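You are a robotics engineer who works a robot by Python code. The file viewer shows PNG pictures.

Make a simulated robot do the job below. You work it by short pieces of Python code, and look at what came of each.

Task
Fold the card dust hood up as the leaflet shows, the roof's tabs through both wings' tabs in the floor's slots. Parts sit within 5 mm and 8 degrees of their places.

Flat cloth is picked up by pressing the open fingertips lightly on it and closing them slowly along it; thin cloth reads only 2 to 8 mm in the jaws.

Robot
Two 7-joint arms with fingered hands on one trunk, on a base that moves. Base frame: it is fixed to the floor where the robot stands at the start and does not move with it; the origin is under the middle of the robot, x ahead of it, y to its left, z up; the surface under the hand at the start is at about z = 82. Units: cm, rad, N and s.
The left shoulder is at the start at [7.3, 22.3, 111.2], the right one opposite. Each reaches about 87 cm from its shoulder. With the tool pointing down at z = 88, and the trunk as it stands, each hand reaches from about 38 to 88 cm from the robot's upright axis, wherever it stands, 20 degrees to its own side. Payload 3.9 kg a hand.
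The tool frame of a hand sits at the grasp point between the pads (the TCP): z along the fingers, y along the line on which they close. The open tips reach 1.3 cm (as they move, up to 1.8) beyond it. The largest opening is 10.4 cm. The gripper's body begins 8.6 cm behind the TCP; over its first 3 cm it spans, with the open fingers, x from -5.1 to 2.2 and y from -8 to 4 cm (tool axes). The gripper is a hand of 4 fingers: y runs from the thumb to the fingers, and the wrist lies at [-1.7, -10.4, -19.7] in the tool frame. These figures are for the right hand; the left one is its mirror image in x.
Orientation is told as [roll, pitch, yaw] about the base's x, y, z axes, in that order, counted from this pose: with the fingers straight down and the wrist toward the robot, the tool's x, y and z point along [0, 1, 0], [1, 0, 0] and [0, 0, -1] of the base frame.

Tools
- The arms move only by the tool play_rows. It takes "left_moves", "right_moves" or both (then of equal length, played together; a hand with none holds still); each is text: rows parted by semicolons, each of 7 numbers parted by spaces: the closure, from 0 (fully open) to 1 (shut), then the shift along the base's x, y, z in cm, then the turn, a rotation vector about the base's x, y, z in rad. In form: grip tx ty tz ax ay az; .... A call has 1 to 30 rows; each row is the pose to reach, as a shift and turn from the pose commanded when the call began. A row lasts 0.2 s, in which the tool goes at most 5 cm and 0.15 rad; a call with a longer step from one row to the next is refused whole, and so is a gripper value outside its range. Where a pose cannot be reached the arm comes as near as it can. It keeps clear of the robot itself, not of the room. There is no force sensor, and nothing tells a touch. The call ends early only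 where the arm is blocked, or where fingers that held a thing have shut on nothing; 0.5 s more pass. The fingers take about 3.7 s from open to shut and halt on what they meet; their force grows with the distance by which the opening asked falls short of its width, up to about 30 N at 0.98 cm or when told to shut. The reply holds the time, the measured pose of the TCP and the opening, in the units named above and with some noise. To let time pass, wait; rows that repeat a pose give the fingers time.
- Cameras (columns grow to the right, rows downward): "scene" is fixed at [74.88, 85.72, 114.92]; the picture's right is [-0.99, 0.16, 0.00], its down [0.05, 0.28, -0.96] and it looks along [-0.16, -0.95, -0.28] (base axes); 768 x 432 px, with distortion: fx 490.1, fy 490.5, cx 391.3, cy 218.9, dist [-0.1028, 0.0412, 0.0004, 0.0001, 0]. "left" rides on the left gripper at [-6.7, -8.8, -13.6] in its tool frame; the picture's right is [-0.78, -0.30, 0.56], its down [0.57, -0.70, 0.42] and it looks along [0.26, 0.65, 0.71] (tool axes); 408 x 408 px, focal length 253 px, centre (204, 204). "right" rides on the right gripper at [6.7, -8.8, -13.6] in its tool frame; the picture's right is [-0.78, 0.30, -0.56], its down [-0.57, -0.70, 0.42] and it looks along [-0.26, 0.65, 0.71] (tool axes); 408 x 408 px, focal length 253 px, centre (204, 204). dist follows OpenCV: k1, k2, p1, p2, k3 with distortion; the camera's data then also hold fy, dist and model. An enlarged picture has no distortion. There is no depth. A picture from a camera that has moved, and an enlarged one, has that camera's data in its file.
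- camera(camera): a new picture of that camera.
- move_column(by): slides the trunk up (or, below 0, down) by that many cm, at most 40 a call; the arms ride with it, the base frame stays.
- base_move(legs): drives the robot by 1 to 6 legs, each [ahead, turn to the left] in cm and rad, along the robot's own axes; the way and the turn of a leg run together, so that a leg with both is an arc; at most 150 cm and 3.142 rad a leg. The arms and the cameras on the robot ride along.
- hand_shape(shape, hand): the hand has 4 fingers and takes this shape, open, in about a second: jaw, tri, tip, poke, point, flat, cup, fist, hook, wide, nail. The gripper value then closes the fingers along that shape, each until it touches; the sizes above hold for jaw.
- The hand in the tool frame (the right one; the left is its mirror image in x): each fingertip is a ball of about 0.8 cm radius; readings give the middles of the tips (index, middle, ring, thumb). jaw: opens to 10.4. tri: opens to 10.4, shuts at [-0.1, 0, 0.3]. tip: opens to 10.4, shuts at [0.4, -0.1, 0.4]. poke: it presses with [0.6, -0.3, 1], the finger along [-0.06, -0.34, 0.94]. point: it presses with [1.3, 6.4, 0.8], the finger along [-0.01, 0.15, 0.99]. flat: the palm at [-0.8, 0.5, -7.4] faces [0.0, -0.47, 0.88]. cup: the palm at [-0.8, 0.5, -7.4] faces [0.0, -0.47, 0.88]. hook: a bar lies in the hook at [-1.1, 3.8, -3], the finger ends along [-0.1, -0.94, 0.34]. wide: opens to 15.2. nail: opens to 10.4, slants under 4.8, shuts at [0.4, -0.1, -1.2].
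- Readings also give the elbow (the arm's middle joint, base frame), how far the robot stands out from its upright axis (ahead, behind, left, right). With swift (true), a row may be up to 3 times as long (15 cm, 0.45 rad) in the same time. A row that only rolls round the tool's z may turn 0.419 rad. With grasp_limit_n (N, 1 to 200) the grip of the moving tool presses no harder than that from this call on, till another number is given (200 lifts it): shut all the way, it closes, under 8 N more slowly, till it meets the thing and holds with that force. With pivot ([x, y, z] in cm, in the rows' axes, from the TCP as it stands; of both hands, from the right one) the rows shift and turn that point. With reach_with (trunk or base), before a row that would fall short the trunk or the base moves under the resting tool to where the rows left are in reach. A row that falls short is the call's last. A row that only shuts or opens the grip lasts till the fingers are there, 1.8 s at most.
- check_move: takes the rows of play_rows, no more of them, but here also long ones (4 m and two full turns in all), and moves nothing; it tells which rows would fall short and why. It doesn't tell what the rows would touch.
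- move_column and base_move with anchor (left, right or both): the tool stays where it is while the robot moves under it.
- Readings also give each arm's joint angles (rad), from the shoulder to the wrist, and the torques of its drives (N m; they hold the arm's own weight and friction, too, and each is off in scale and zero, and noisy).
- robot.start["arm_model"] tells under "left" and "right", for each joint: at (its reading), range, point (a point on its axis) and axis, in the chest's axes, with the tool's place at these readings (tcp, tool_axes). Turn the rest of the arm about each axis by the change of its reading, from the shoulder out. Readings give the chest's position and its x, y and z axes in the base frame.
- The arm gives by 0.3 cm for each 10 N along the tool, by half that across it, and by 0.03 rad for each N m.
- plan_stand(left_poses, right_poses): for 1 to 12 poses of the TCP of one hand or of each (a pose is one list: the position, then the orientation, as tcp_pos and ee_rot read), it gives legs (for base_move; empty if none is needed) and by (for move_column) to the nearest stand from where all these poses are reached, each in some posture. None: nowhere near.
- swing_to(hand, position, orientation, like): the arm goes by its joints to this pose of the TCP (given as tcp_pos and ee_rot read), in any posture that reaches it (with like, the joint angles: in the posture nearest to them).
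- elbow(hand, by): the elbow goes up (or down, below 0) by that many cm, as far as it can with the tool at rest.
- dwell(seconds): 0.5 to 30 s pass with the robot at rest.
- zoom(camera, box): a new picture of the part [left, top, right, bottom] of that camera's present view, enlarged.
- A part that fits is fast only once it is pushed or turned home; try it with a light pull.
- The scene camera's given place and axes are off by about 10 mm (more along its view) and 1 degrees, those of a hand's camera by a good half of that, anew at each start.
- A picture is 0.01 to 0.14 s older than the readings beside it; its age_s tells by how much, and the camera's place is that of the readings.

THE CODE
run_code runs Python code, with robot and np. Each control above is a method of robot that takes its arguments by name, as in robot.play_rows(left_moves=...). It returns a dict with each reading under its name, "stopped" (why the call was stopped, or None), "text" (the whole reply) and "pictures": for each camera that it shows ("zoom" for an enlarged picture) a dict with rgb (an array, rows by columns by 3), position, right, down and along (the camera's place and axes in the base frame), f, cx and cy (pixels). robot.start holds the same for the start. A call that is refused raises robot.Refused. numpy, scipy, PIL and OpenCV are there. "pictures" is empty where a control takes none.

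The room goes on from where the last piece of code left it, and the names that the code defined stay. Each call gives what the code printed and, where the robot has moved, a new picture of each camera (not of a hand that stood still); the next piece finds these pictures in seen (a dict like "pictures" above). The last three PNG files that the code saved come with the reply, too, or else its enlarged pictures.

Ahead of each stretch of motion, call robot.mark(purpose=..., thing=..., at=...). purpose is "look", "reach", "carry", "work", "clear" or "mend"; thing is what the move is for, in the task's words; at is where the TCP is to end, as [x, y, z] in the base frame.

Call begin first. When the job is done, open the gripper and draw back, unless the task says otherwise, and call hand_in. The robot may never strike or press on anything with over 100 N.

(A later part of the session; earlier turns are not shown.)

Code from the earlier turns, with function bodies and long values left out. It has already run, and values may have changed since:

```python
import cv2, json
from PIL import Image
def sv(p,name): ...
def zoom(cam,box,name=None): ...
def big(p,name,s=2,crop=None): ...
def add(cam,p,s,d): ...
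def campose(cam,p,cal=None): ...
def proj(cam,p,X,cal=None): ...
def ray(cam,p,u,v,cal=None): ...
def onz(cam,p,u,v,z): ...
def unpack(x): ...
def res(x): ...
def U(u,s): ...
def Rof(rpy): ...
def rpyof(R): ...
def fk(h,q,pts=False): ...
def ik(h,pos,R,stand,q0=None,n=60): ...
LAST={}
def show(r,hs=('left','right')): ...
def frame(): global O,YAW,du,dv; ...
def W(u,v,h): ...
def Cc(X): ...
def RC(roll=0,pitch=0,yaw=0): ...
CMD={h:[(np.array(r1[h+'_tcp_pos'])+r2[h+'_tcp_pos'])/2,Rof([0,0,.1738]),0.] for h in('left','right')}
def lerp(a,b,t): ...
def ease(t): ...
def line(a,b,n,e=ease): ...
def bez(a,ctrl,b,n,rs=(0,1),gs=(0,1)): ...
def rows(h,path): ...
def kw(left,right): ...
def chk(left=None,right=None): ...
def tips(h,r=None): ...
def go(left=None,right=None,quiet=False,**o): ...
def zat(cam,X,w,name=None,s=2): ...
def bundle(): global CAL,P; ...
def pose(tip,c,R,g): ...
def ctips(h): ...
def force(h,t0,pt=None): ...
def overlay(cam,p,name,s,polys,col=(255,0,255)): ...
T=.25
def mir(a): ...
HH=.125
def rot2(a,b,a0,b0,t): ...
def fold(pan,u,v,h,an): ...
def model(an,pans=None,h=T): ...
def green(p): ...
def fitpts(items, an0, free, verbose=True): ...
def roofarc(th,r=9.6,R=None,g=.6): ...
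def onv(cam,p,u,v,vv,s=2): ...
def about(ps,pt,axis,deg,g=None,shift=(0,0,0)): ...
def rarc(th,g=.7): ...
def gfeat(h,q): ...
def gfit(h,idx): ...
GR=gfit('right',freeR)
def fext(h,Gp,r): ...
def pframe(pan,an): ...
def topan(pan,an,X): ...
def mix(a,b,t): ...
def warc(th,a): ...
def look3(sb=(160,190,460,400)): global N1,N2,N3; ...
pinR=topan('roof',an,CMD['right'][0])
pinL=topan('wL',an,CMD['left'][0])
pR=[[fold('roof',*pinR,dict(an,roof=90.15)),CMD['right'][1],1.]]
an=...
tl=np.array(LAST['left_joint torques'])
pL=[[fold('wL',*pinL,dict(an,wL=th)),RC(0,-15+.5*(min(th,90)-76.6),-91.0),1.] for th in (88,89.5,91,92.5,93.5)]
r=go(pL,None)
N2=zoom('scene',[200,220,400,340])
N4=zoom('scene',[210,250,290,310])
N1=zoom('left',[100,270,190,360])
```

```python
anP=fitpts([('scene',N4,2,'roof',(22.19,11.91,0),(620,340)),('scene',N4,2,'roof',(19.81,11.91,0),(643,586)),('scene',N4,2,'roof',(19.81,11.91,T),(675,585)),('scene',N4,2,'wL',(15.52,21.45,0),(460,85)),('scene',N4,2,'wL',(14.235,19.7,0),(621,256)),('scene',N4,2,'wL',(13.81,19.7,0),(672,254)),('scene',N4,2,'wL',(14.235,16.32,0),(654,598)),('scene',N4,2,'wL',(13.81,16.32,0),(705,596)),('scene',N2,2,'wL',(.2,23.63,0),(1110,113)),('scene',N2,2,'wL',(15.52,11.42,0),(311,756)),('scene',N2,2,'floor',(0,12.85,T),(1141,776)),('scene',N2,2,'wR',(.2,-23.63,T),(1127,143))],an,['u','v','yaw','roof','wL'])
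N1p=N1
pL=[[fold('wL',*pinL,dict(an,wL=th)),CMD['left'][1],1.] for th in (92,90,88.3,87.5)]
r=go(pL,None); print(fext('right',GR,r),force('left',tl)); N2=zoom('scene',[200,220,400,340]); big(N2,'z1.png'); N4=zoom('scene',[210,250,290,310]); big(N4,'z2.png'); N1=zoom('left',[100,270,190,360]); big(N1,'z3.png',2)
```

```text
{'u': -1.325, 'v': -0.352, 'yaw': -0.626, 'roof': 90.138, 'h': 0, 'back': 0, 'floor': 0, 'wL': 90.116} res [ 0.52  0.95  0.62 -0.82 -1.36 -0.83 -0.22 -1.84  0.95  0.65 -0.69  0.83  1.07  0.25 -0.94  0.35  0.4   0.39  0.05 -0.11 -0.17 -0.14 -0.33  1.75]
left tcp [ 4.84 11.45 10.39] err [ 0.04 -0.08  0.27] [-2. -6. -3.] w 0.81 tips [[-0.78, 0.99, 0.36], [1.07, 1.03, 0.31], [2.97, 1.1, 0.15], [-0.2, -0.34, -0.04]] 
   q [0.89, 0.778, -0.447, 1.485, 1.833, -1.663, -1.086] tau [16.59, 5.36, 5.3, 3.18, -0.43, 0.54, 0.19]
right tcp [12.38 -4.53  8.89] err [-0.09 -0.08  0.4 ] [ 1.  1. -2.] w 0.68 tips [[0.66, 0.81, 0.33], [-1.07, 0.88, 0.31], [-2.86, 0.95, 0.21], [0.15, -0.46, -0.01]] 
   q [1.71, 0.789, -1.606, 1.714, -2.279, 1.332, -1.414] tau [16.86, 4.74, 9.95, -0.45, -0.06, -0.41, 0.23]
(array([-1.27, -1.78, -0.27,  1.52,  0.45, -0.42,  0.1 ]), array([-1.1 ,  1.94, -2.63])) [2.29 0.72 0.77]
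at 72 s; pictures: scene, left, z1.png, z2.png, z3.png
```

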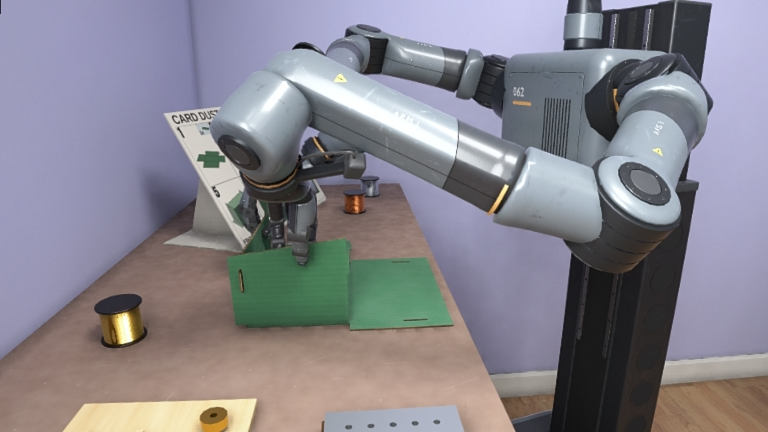

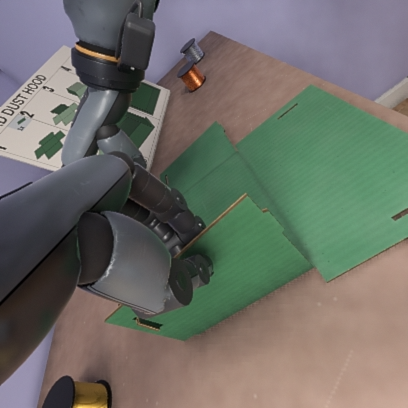

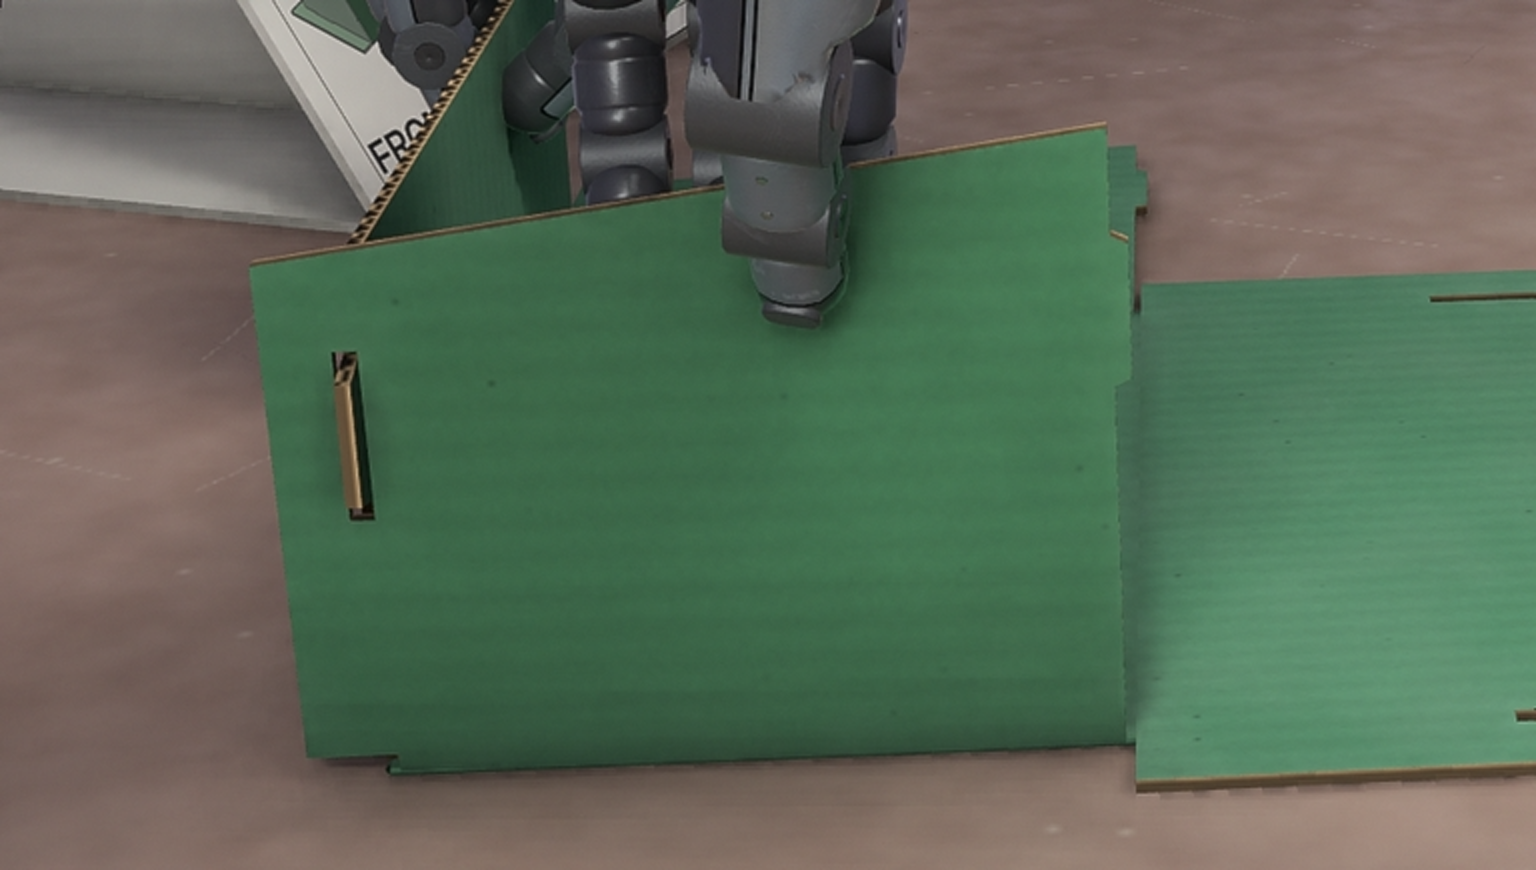

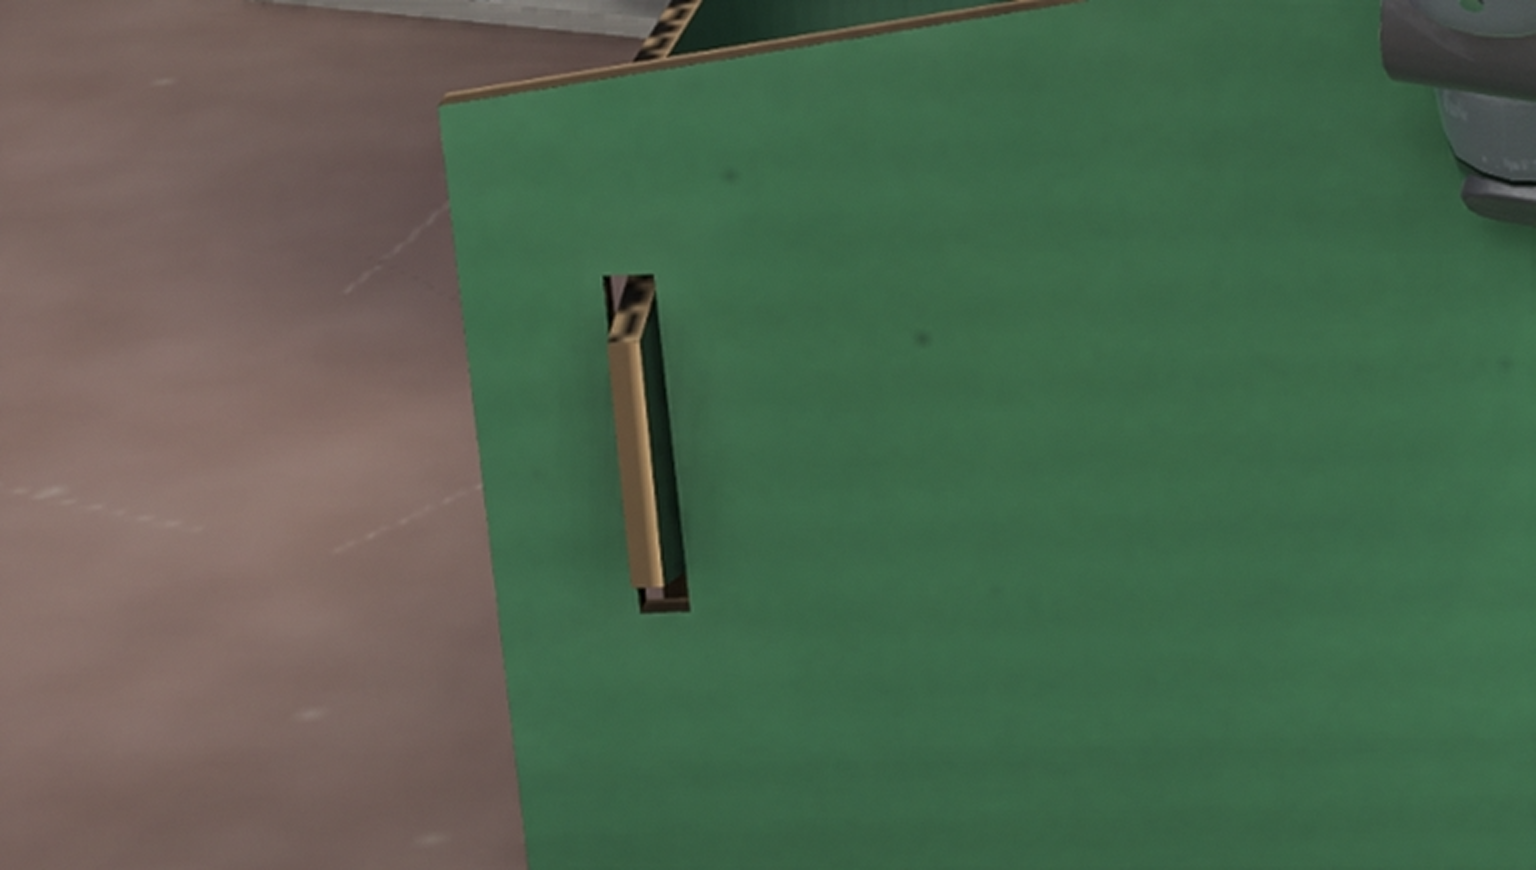

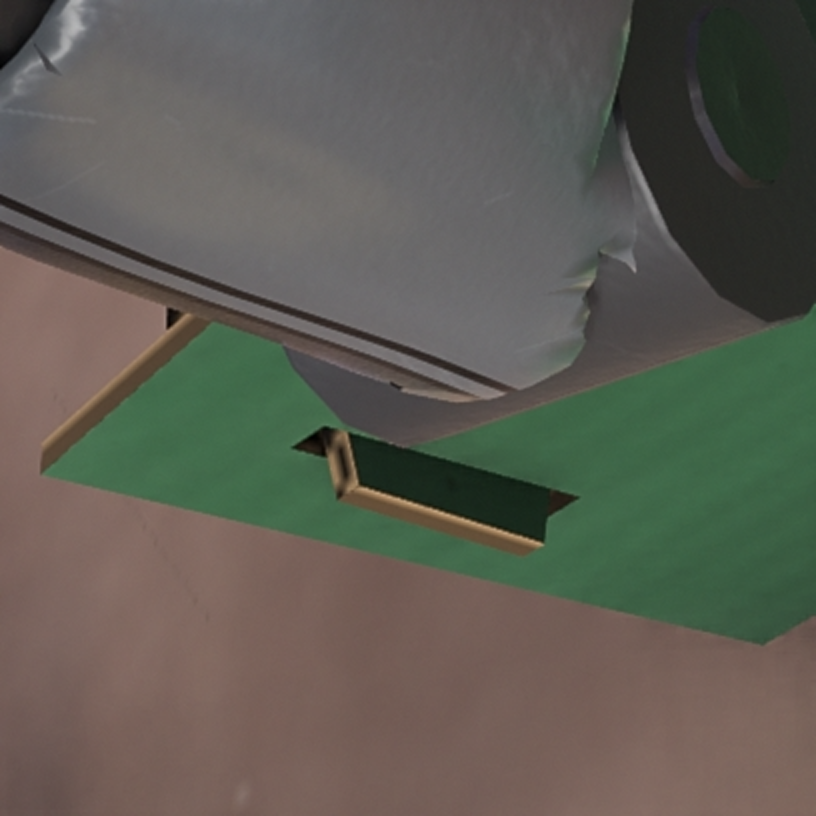

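```python
Rk=CMD['left'][1]
pL=[[fold('wL',*pinL,dict(an,wL=th)),Rk,1.] for th in (85,81,78,77.5,79,81,83,85.5,88,90.5,92.5,94,94.7,94.7,93.5,92,91)]
r=go(pL,None); print(fext('right',GR,r),force('left',tl)); N1a=zoom('left',[100,270,190,360])
r=go([[CMD['left'][0],Rk,.875]],None); print(fext('right',GR,r),force('left',tl))
N2=zoom('scene',[200,220,400,340]); big(N2,'z1.png'); N4=zoom('scene',[210,250,290,310]); big(N4,'z2.png'); N1=zoom('left',[100,270,190,360]); Image.fromarray(cv2.resize(np.hstack([N1a['rgb'],N1['rgb']]),None,fx=2,fy=2)).save('z3.png')
```

```text
left tcp [ 4.8  10.93 10.48] err [0.01 0.02 0.34] [-0. -2. -8.] w 0.84 tips [[-0.78, 0.99, 0.36], [1.07, 1.03, 0.31], [2.97, 1.1, 0.15], [-0.2, -0.29, -0.05]] 
   q [0.888, 0.768, -0.447, 1.496, 1.826, -1.663, -1.07] tau [16.3, 5.19, 5.26, 3.64, -0.14, 0.56, 0.16]
right tcp [12.5  -4.75  8.81] err [ 0.02 -0.31  0.32] [-1.  1. -5.] w 0.68 tips [[0.66, 0.81, 0.33], [-1.07, 0.88, 0.31], [-3.01, 0.94, 0.35], [0.15, -0.46, -0.01]] 
   q [1.71, 0.789, -1.607, 1.714, -2.279, 1.333, -1.414] tau [17.01, 2.97, 10.55, 0.22, 0.03, -0.85, 0.31]
(array([-1.12, -3.55,  0.34,  2.19,  0.54, -0.86,  0.18]), array([-1.72,  4.24, -3.05])) [ 1.8  -0.33  0.84]
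left tcp [ 4.66 11.06 10.21] err [-0.13  0.15  0.07] [-0.  1. -2.] w 1.3 tips [[-0.82, 1.24, 0.28], [1.05, 1.29, 0.27], [3.02, 1.34, 0.24], [-0.04, -0.52, -0.08]] 
   q [0.887, 0.77, -0.449, 1.497, 1.824, -1.662, -1.07] tau [18.57, 5.56, 6.64, 4.42, 0.32, 0.54, 0.23]
right tcp [12.44 -4.46  8.66] err [-0.04 -0.01  0.17] [ 1.  1. -0.] w 0.68 tips [[0.66, 0.81, 0.33], [-1.07, 0.88, 0.31], [-3.01, 0.94, 0.35], [0.15, -0.46, -0.01]] 
   q [1.71, 0.789, -1.606, 1.714, -2.278, 1.333, -1.414] tau [16.4, 3.67, 9.35, -0.83, -0.25, -0.38, 0.16]
(array([-1.73, -2.85, -0.87,  1.14,  0.26, -0.39,  0.03]), array([ 0.12,  2.31, -4.22])) [ 0.58 -0.16  5.56]
at 77 s; pictures: scene, left, z1.png, z2.png, z3.png
```

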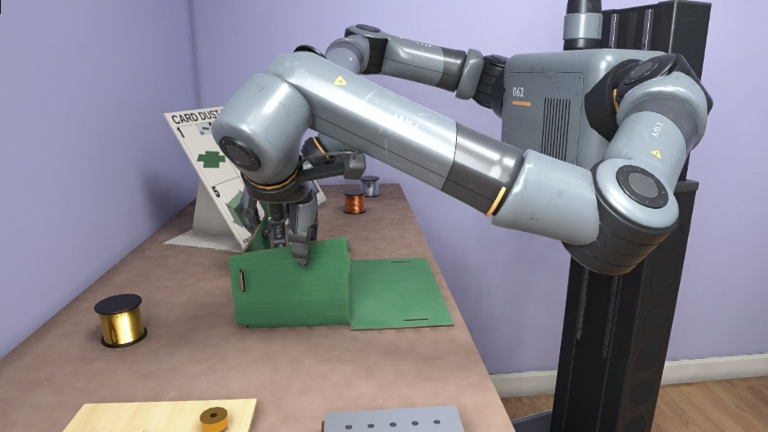

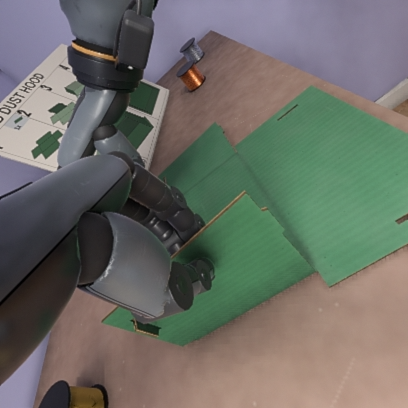

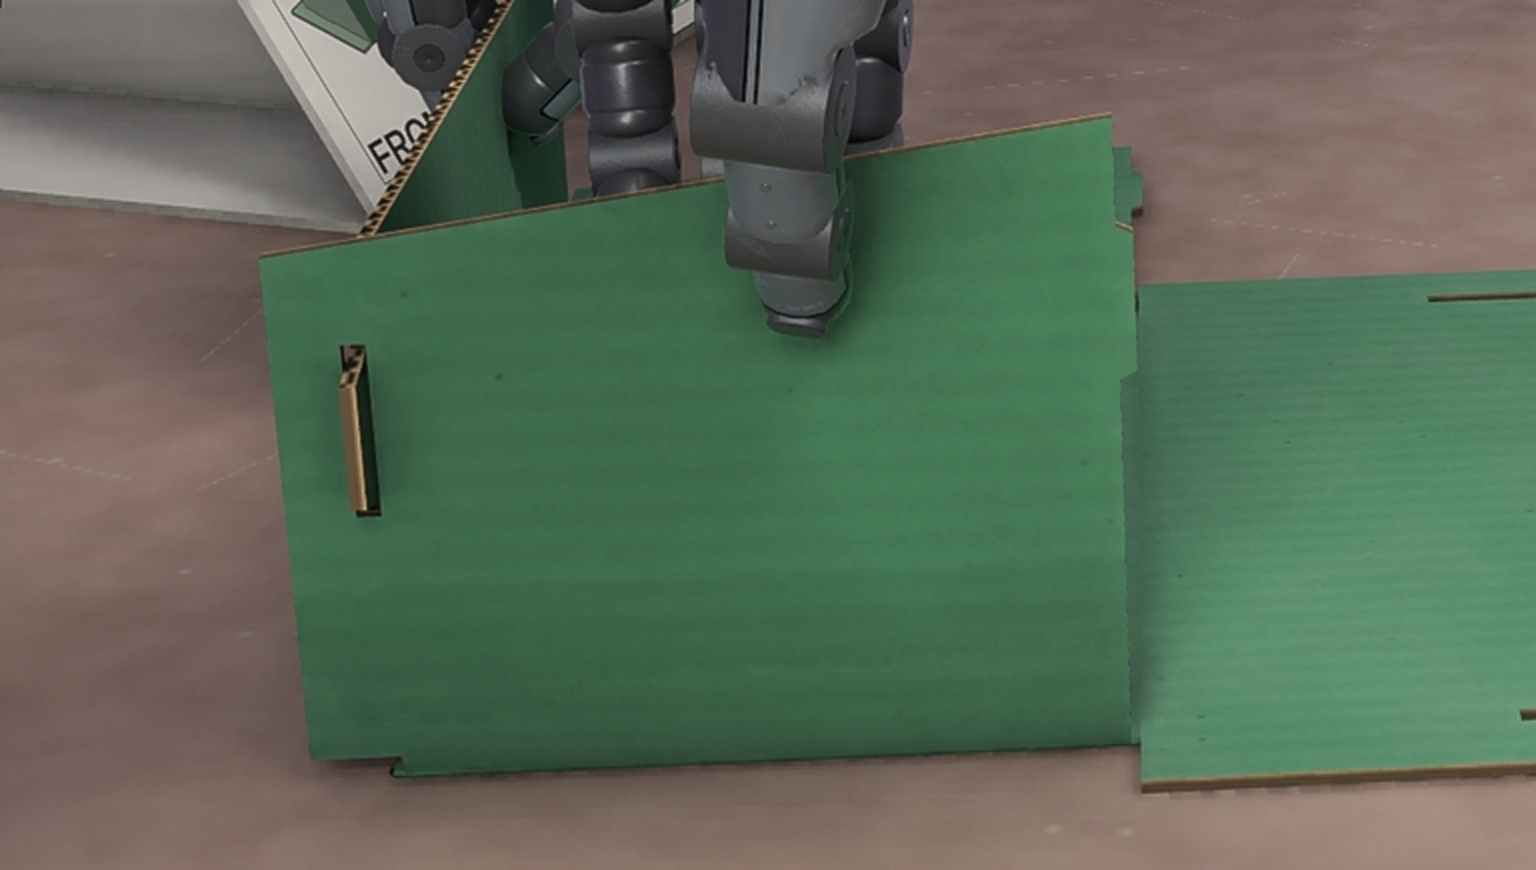

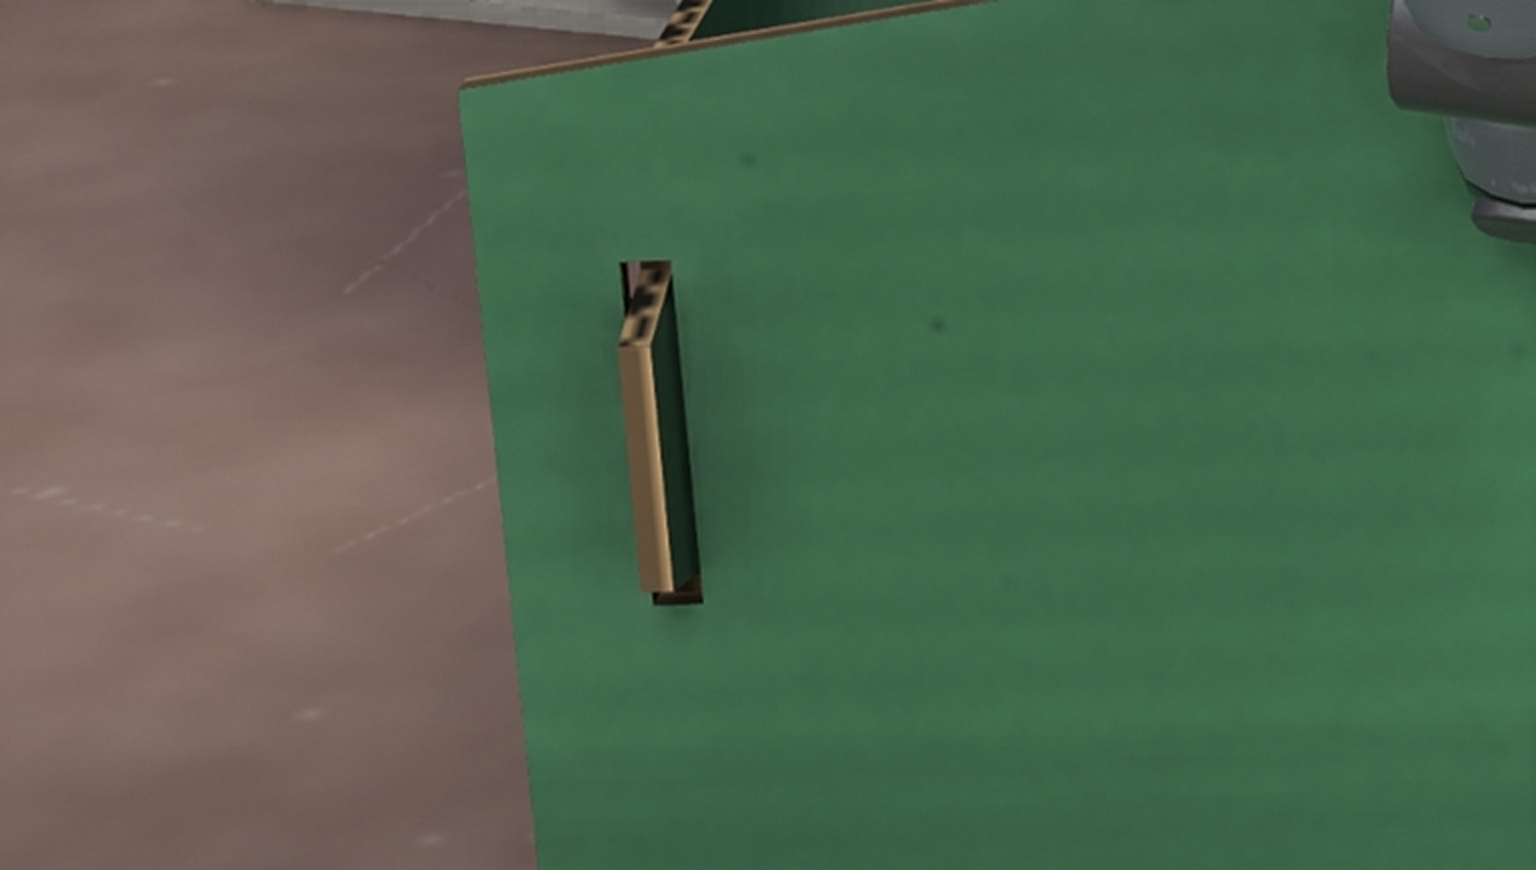

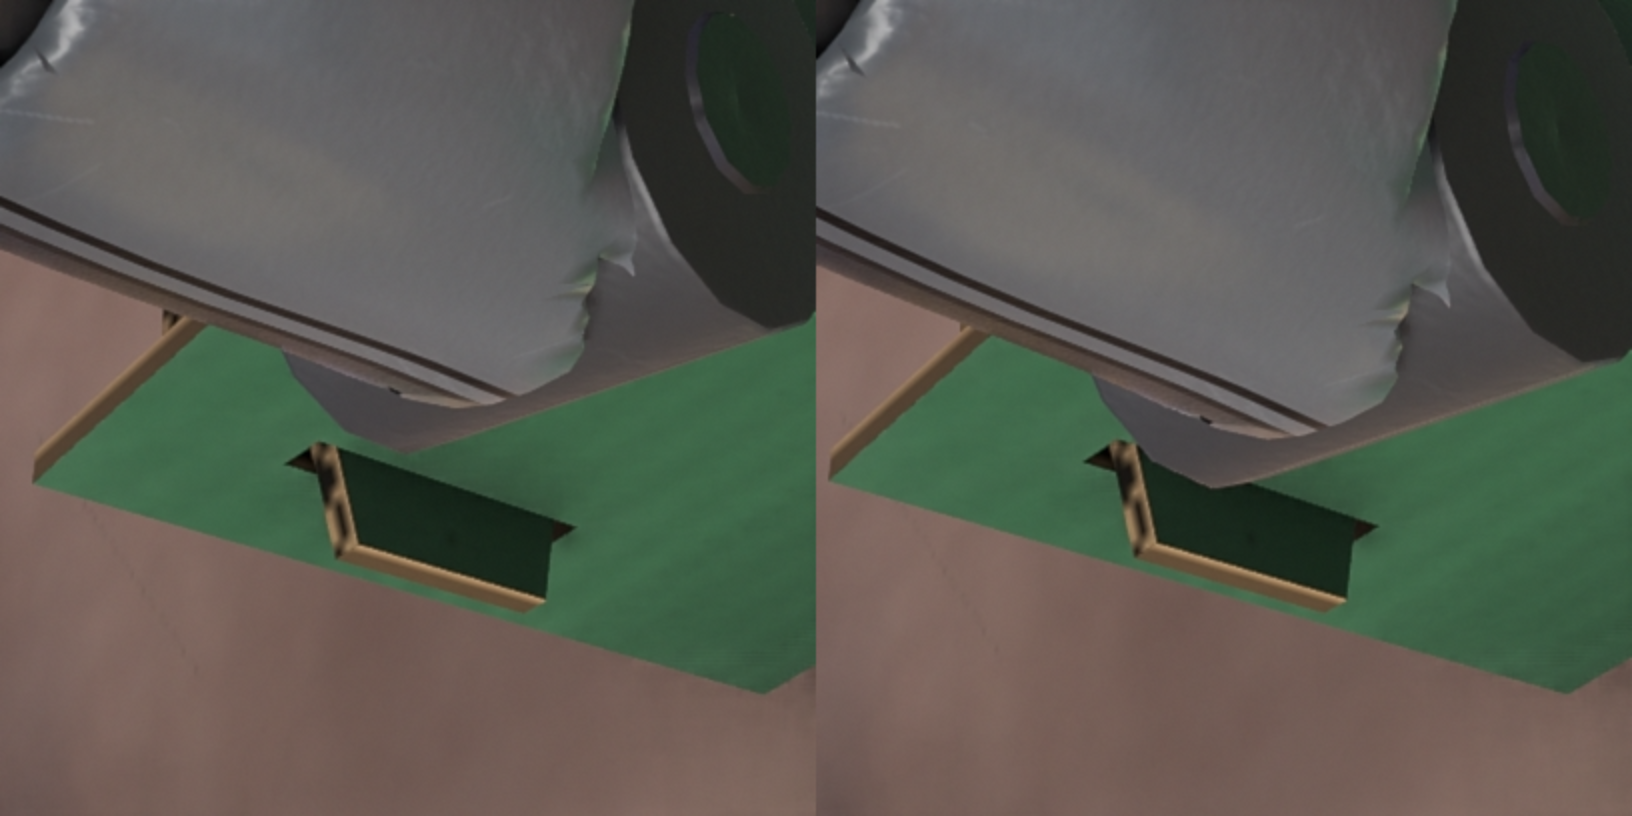

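```python
robot.mark(purpose='clear',thing='left wing of the card dust hood',at=list(map(float,CMD['left'][0])))
r=go([[CMD['left'][0],Rk,.78]],None); print(fext('right',GR,r),force('left',tl))
N2=zoom('scene',[200,220,400,340]); big(N2,'z1.png'); N4=zoom('scene',[210,250,290,310]); big(zoom('left',[150,190,260,300]),'z2.png'); N1=zoom('left',[100,270,190,360]); Image.fromarray(cv2.resize(np.hstack([N1a['rgb'],N1['rgb']]),None,fx=2,fy=2)).save('z3.png')
```

```text
left tcp [ 4.66 11.03 10.2 ] err [-0.13  0.12  0.06] [-0.  1. -2.] w 2.2 tips [[-0.81, 1.85, 0.49], [1.05, 1.95, 0.38], [3.13, 1.95, 0.05], [0.0, -2.03, 0.34]] 
   q [0.885, 0.77, -0.449, 1.497, 1.824, -1.662, -1.07] tau [18.87, 6.16, 7.05, 4.76, 0.15, 0.38, 0.26]
right tcp [12.31 -4.42  8.76] err [-0.17  0.03  0.27] [ 1.  2. -0.] w 0.68 tips [[0.66, 0.81, 0.33], [-1.07, 0.88, 0.31], [-3.01, 0.94, 0.35], [0.15, -0.46, -0.01]] 
   q [1.71, 0.787, -1.606, 1.714, -2.278, 1.333, -1.412] tau [16.46, 4.98, 9.91, -1.14, -0.27, -0.19, 0.16]
(array([-1.67, -1.54, -0.31,  0.83,  0.24, -0.2 ,  0.03]), array([-0.09,  1.22, -2.92])) [0.15 1.11 6.62]
at 78 s; pictures: scene, left, z1.png, z2.png, z3.png
```

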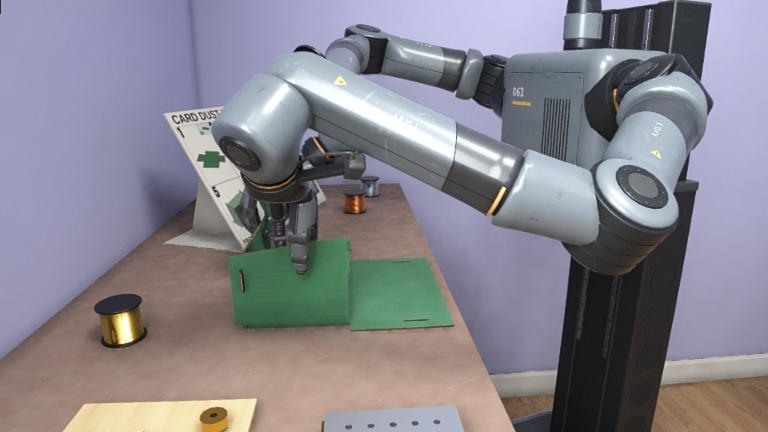

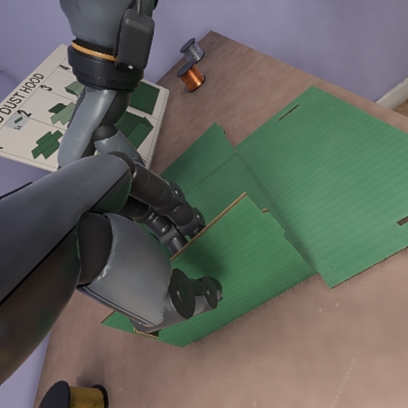

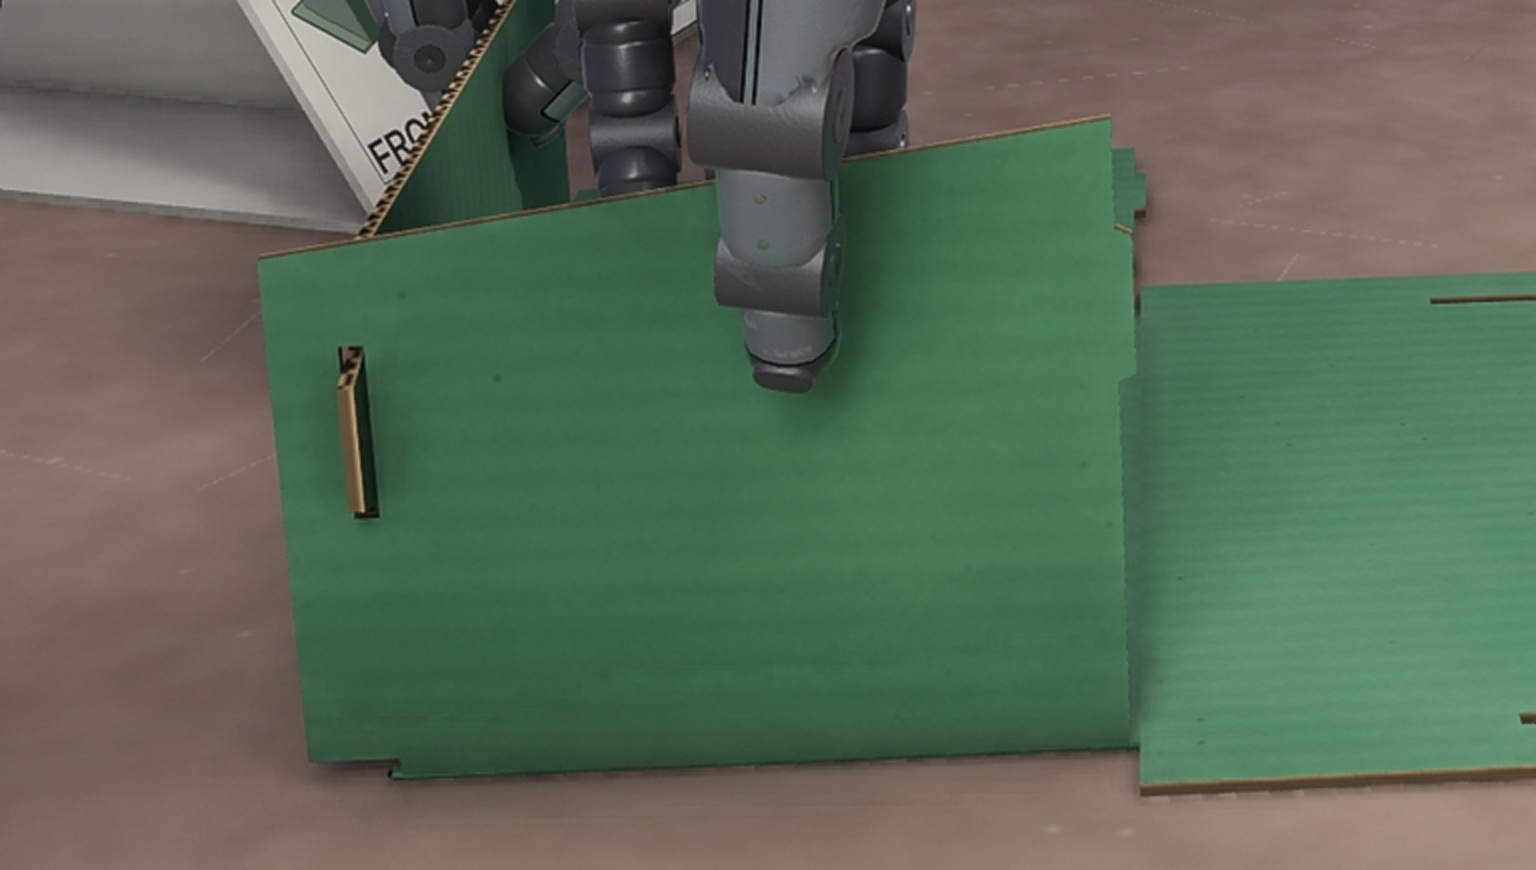

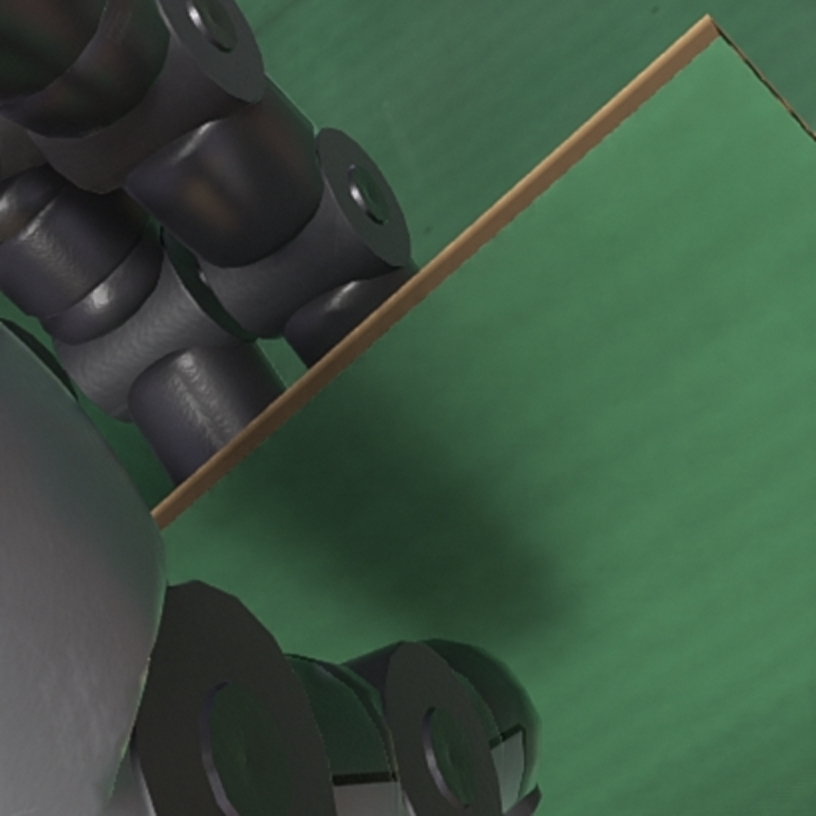

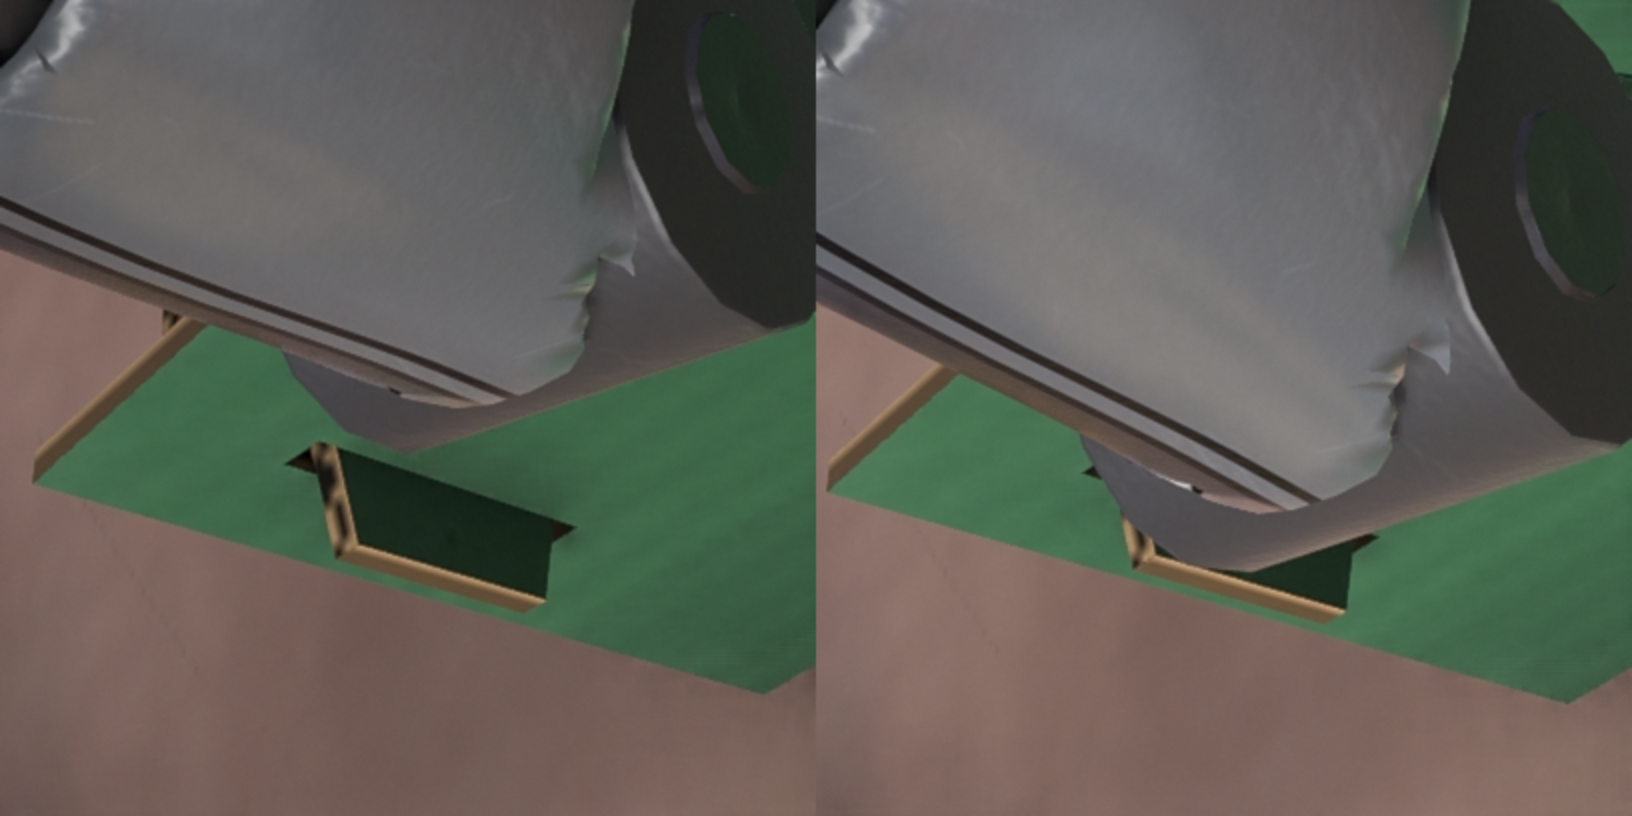

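```python
robot.mark(purpose='clear',thing='roof of the card dust hood',at=list(map(float,CMD['right'][0])))
c0=CMD['right']
r=go(None,[[c0[0],c0[1],.68]]); print(fext('right',GR,r))
N2=zoom('scene',[200,220,400,340]); big(N2,'z1.png'); N4=zoom('scene',[210,250,290,310]); big(N4,'z2.png'); N3=zoom('right',[0,0,408,408]); big(N3,'z3.png',3)
```

```text
left tcp [ 4.71 11.08 10.17] err [-0.08  0.16  0.03] [-0.  1. -2.] w 2.2 tips [[-0.81, 1.85, 0.49], [1.05, 1.95, 0.38], [3.13, 1.95, 0.05], [0.0, -2.03, 0.34]] 
   q [0.887, 0.77, -0.449, 1.496, 1.824, -1.662, -1.07] tau [18.84, 5.88, 6.99, 4.58, 0.2, 0.47, 0.2]
right tcp [12.41 -4.43  8.7 ] err [-0.07  0.02  0.21] [-1.  1. -3.] w 3.23 tips [[0.88, 2.39, 0.42], [-1.07, 2.37, 0.28], [-3.23, 2.5, 0.11], [-0.04, -2.54, 0.24]] 
   q [1.71, 0.785, -1.606, 1.712, -2.279, 1.335, -1.41] tau [17.77, 6.7, 10.7, -1.66, -0.51, 0.05, 0.06]
(array([-0.37,  0.17,  0.48,  0.31,  0.01,  0.04, -0.07]), array([-0.35, -0.31,  0.25]))
at 79 s; pictures: scene, right, z1.png, z2.png, z3.png
```

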